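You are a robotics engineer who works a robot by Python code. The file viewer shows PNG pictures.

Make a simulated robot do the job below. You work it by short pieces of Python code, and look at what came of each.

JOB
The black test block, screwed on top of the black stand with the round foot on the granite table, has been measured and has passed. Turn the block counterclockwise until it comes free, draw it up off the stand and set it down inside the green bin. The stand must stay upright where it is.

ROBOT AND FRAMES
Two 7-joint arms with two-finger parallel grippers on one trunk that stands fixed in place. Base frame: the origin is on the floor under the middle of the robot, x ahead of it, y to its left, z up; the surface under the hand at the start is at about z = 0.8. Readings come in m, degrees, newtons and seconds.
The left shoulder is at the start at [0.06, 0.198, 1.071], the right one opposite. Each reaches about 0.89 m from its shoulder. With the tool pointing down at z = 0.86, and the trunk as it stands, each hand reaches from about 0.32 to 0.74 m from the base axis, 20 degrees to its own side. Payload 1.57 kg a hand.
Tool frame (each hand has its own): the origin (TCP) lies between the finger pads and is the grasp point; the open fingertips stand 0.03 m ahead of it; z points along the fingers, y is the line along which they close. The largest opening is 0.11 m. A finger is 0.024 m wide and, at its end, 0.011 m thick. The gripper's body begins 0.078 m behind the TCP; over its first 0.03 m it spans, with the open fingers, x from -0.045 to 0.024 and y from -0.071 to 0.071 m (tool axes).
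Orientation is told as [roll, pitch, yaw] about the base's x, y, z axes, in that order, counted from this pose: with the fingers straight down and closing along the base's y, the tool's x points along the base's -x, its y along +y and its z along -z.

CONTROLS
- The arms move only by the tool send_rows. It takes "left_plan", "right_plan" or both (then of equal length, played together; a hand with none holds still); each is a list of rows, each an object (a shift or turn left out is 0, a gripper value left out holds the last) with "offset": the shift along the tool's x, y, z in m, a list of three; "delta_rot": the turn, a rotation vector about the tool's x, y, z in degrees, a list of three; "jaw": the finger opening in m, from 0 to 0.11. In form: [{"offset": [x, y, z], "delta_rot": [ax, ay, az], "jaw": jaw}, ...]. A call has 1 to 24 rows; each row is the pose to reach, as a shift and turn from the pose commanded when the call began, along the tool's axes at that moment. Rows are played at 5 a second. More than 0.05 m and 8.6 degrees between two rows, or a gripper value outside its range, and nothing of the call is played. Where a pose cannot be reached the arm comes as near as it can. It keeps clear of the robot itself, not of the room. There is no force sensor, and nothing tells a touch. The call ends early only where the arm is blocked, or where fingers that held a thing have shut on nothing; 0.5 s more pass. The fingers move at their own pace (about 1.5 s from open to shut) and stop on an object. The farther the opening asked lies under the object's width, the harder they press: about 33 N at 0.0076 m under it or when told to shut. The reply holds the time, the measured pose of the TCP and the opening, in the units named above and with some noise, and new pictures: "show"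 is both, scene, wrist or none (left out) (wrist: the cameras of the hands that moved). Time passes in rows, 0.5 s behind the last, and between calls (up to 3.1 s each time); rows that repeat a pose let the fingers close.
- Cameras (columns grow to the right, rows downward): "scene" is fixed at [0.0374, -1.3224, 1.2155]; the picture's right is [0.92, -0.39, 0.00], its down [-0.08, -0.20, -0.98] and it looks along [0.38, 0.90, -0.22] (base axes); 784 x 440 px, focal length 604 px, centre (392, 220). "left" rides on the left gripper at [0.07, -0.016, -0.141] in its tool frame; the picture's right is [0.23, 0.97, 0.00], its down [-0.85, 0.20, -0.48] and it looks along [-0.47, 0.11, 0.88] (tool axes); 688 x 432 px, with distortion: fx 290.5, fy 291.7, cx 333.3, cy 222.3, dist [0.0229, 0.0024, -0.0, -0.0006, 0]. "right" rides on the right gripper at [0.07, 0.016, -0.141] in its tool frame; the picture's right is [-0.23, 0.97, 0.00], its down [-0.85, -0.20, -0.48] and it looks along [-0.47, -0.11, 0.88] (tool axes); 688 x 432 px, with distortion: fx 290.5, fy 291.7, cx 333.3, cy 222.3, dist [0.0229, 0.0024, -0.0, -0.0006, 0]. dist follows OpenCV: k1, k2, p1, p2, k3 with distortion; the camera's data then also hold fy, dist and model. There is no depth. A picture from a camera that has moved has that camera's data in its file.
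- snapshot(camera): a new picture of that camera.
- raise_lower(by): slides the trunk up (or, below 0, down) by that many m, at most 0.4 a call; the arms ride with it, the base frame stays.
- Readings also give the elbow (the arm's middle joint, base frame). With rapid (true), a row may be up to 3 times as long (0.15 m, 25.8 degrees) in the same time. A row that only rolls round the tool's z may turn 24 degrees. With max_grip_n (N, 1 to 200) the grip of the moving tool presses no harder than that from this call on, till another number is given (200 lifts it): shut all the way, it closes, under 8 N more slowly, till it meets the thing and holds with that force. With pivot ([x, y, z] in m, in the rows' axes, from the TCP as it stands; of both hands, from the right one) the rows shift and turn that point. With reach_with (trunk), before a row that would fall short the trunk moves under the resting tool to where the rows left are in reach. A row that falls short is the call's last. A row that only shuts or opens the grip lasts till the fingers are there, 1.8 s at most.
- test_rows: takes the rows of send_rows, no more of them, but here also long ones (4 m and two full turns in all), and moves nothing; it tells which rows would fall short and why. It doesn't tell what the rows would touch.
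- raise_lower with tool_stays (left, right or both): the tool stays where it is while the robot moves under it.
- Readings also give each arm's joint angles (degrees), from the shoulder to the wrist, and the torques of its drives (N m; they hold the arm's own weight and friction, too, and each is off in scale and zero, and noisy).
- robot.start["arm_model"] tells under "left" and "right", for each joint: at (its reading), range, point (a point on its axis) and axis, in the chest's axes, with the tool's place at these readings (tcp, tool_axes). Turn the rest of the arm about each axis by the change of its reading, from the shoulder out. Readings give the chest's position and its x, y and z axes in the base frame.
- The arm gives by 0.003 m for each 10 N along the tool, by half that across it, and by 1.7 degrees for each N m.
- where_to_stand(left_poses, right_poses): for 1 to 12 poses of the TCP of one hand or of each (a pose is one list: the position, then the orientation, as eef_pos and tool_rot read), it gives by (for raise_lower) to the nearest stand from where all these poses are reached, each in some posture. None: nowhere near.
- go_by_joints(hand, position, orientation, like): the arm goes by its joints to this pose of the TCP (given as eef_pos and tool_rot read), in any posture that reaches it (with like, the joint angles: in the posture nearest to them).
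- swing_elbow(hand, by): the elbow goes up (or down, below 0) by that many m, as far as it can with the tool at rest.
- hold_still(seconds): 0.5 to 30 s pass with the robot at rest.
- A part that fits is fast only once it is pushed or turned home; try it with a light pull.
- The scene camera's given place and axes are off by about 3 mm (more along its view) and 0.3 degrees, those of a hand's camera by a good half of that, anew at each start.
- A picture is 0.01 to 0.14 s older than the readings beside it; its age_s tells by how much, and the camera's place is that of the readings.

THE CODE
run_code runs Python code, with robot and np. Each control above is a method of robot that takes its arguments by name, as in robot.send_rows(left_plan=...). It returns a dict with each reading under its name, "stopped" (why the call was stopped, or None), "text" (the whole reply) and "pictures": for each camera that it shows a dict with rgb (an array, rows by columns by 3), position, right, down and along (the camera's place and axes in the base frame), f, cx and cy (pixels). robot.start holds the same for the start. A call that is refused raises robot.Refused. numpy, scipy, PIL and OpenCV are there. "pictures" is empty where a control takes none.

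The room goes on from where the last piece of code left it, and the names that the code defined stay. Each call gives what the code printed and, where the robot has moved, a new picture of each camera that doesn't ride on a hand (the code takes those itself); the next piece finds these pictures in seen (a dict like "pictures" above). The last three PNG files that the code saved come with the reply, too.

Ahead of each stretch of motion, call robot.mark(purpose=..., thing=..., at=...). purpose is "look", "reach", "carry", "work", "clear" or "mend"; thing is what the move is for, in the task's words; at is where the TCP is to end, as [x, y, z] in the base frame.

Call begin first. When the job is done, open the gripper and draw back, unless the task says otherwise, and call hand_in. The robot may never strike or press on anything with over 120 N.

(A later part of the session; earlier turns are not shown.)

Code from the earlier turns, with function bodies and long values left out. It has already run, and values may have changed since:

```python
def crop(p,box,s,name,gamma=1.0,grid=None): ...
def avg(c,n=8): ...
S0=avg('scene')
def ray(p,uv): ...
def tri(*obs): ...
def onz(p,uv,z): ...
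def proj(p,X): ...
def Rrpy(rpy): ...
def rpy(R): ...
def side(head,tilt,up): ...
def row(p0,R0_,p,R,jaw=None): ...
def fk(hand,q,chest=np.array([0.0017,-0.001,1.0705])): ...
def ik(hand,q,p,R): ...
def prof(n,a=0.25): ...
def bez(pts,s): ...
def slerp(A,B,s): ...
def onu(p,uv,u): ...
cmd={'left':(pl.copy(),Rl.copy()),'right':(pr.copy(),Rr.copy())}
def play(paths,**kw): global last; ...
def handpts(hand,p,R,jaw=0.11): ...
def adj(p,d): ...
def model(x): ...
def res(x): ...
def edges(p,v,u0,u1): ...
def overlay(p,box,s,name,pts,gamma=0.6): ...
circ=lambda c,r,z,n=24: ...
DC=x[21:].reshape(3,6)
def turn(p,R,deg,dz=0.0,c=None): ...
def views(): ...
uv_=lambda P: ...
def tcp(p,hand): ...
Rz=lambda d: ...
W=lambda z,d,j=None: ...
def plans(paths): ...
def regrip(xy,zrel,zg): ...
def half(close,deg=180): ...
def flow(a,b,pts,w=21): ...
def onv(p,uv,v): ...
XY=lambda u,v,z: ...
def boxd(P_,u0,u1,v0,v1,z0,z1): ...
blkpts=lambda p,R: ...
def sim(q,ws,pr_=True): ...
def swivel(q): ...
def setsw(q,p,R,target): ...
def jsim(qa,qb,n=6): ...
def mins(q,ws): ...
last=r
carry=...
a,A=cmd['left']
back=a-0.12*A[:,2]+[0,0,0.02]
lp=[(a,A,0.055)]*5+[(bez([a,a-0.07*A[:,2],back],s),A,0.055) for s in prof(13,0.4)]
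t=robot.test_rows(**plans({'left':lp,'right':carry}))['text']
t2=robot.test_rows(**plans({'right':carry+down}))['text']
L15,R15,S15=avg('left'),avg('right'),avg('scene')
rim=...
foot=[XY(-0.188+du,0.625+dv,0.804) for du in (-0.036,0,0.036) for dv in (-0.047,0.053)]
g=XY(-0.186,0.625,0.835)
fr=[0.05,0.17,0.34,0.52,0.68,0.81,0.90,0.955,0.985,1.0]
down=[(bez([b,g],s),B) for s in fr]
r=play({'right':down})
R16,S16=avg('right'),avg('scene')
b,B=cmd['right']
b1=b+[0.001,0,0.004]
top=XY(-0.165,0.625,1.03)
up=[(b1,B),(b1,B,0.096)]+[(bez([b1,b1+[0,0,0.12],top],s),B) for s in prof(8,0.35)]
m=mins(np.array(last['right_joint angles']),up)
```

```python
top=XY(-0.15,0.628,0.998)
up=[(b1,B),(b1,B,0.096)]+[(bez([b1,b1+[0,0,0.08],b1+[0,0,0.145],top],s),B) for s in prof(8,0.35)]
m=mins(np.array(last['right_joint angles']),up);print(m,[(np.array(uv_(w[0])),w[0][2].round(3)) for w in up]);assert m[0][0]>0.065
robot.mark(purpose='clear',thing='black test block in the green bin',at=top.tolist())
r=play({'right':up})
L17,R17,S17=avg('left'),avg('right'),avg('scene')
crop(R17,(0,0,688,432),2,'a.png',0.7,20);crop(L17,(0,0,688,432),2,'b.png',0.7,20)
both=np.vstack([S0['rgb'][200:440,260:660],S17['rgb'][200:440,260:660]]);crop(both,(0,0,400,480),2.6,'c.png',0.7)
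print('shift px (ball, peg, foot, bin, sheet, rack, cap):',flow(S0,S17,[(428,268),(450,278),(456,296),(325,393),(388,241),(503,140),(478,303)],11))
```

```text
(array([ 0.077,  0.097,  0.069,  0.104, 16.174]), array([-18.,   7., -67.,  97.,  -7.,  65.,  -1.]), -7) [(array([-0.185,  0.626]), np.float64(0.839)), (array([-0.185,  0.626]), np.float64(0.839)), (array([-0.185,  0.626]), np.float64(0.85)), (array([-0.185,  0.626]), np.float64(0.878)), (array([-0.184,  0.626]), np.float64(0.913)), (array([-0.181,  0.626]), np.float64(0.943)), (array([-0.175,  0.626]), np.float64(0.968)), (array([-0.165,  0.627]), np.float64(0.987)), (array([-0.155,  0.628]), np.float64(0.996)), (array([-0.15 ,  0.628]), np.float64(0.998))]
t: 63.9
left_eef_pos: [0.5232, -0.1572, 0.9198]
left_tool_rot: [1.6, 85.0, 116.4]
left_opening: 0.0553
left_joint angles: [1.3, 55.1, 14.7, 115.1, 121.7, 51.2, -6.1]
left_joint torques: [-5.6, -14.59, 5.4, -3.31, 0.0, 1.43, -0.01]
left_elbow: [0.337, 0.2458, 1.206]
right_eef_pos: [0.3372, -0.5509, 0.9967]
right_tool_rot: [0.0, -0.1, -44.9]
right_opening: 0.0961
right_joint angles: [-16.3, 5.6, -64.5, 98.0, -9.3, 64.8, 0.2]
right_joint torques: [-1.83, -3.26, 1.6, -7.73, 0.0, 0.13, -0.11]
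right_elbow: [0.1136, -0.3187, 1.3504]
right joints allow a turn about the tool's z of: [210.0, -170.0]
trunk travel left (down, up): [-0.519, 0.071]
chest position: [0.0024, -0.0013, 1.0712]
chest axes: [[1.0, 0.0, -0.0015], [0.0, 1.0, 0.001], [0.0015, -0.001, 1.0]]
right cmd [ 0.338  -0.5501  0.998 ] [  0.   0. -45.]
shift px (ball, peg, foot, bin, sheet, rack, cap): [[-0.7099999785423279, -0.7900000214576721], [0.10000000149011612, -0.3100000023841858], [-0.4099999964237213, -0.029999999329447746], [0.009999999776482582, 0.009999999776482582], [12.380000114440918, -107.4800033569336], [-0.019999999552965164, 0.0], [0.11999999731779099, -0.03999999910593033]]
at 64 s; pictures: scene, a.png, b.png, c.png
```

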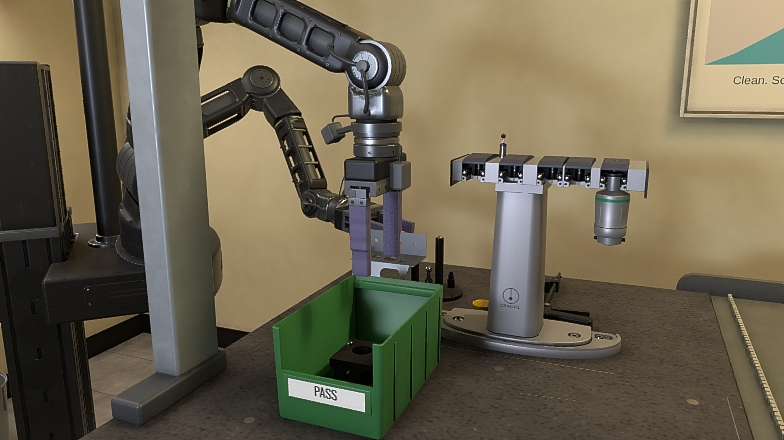

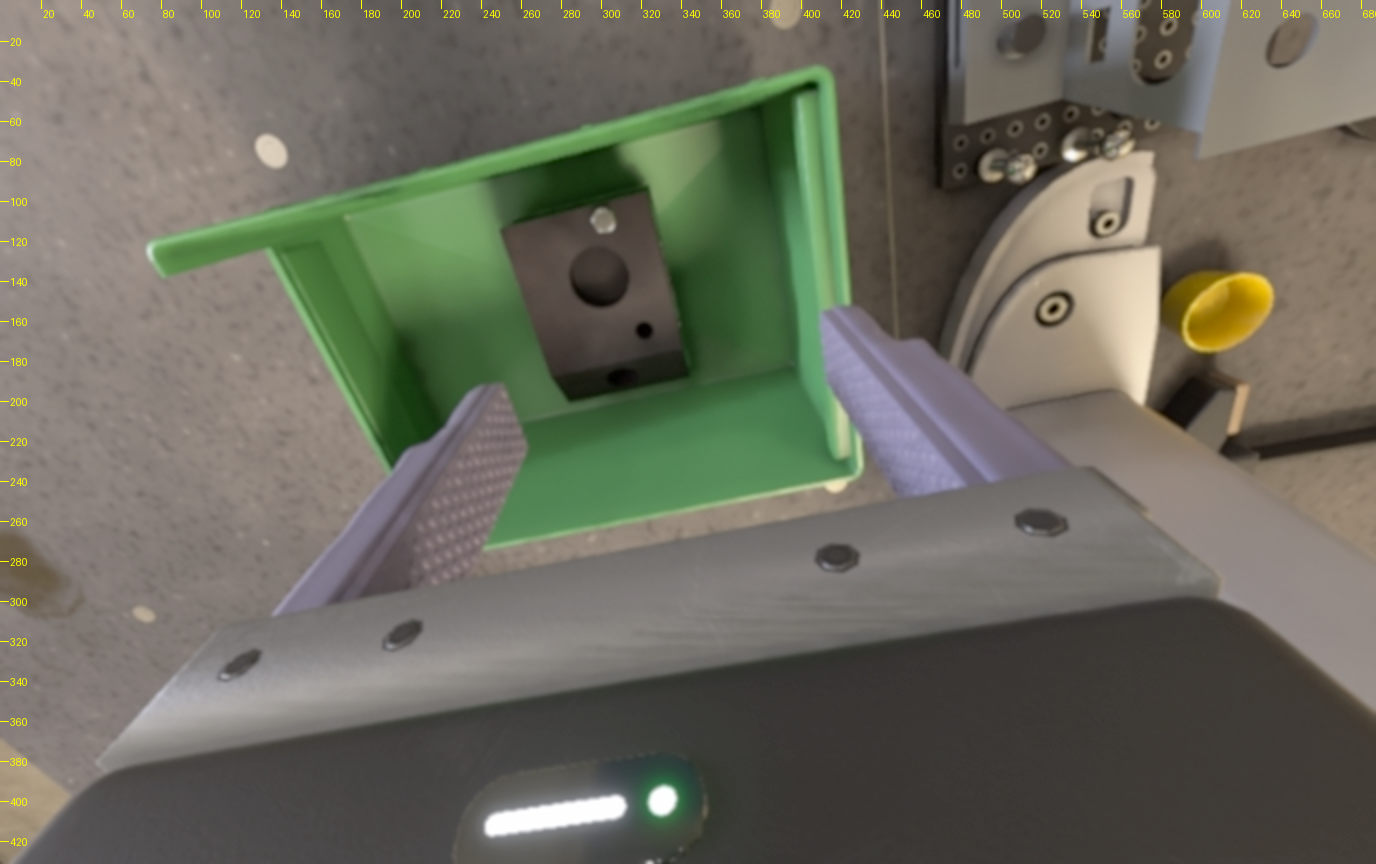

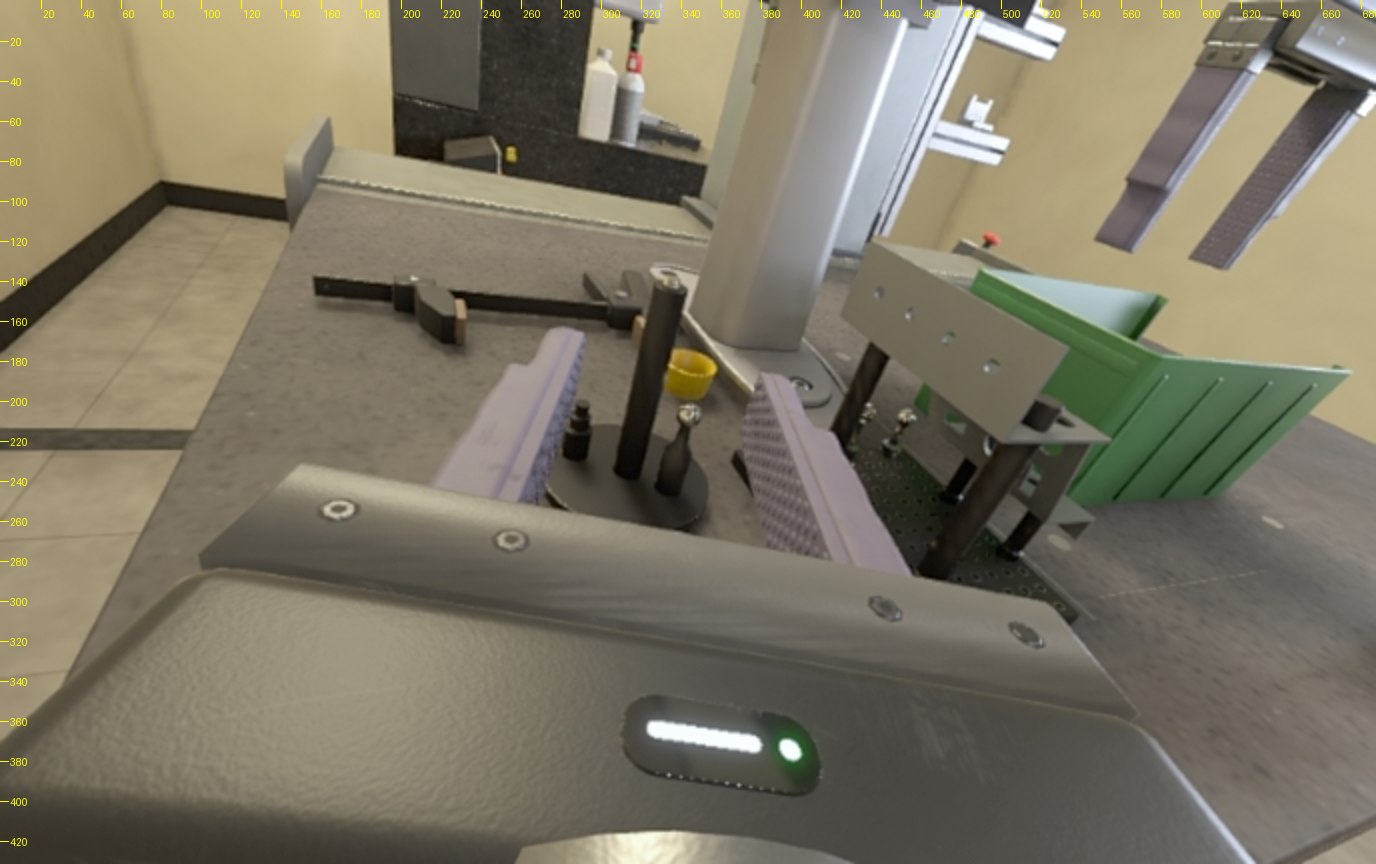

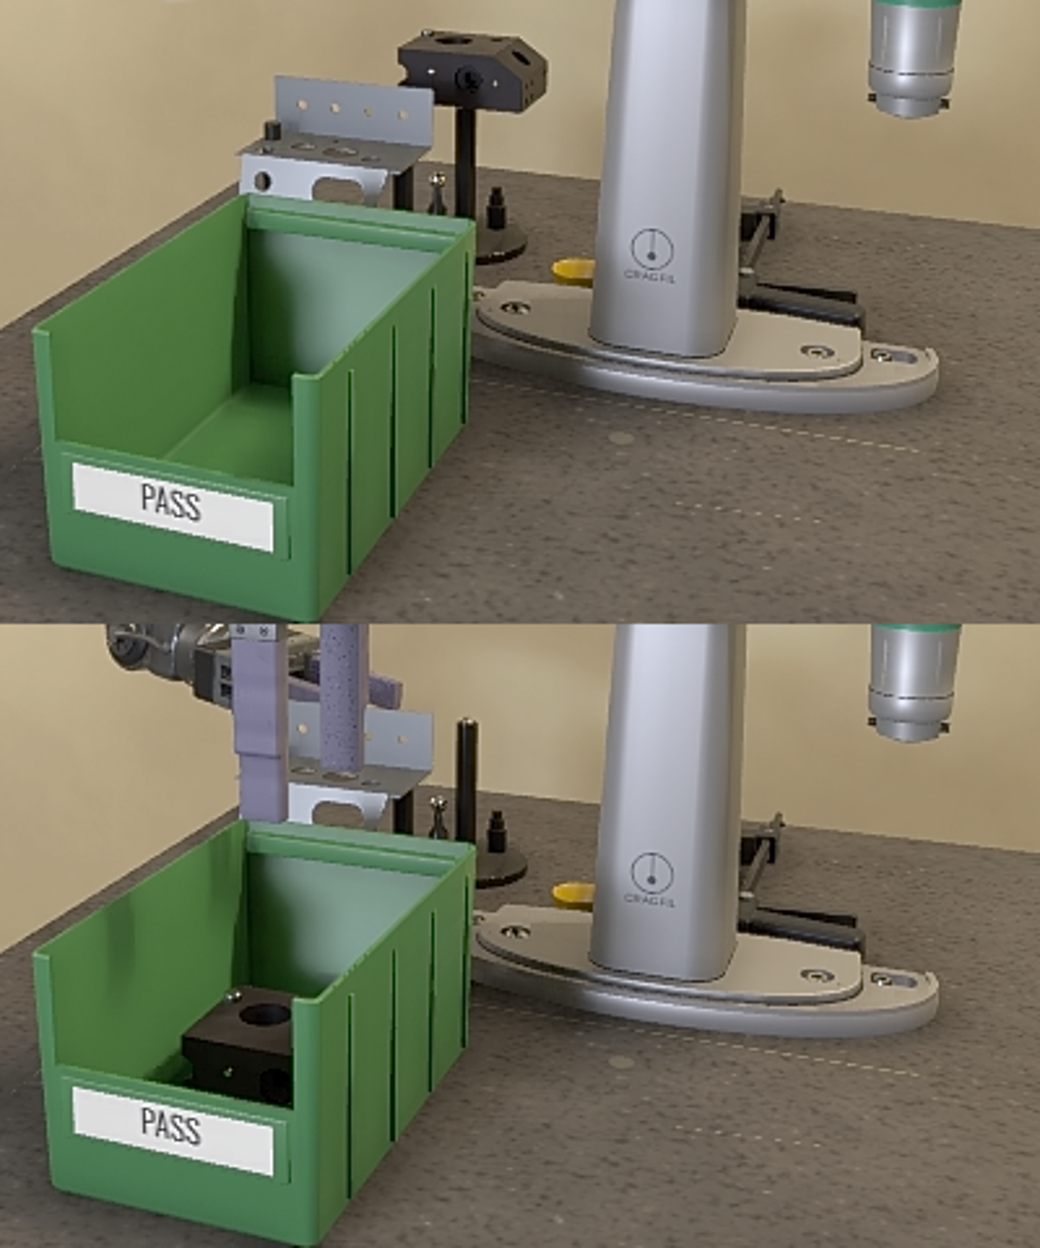

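Request:
hand_in()

```text
Handed in.
```

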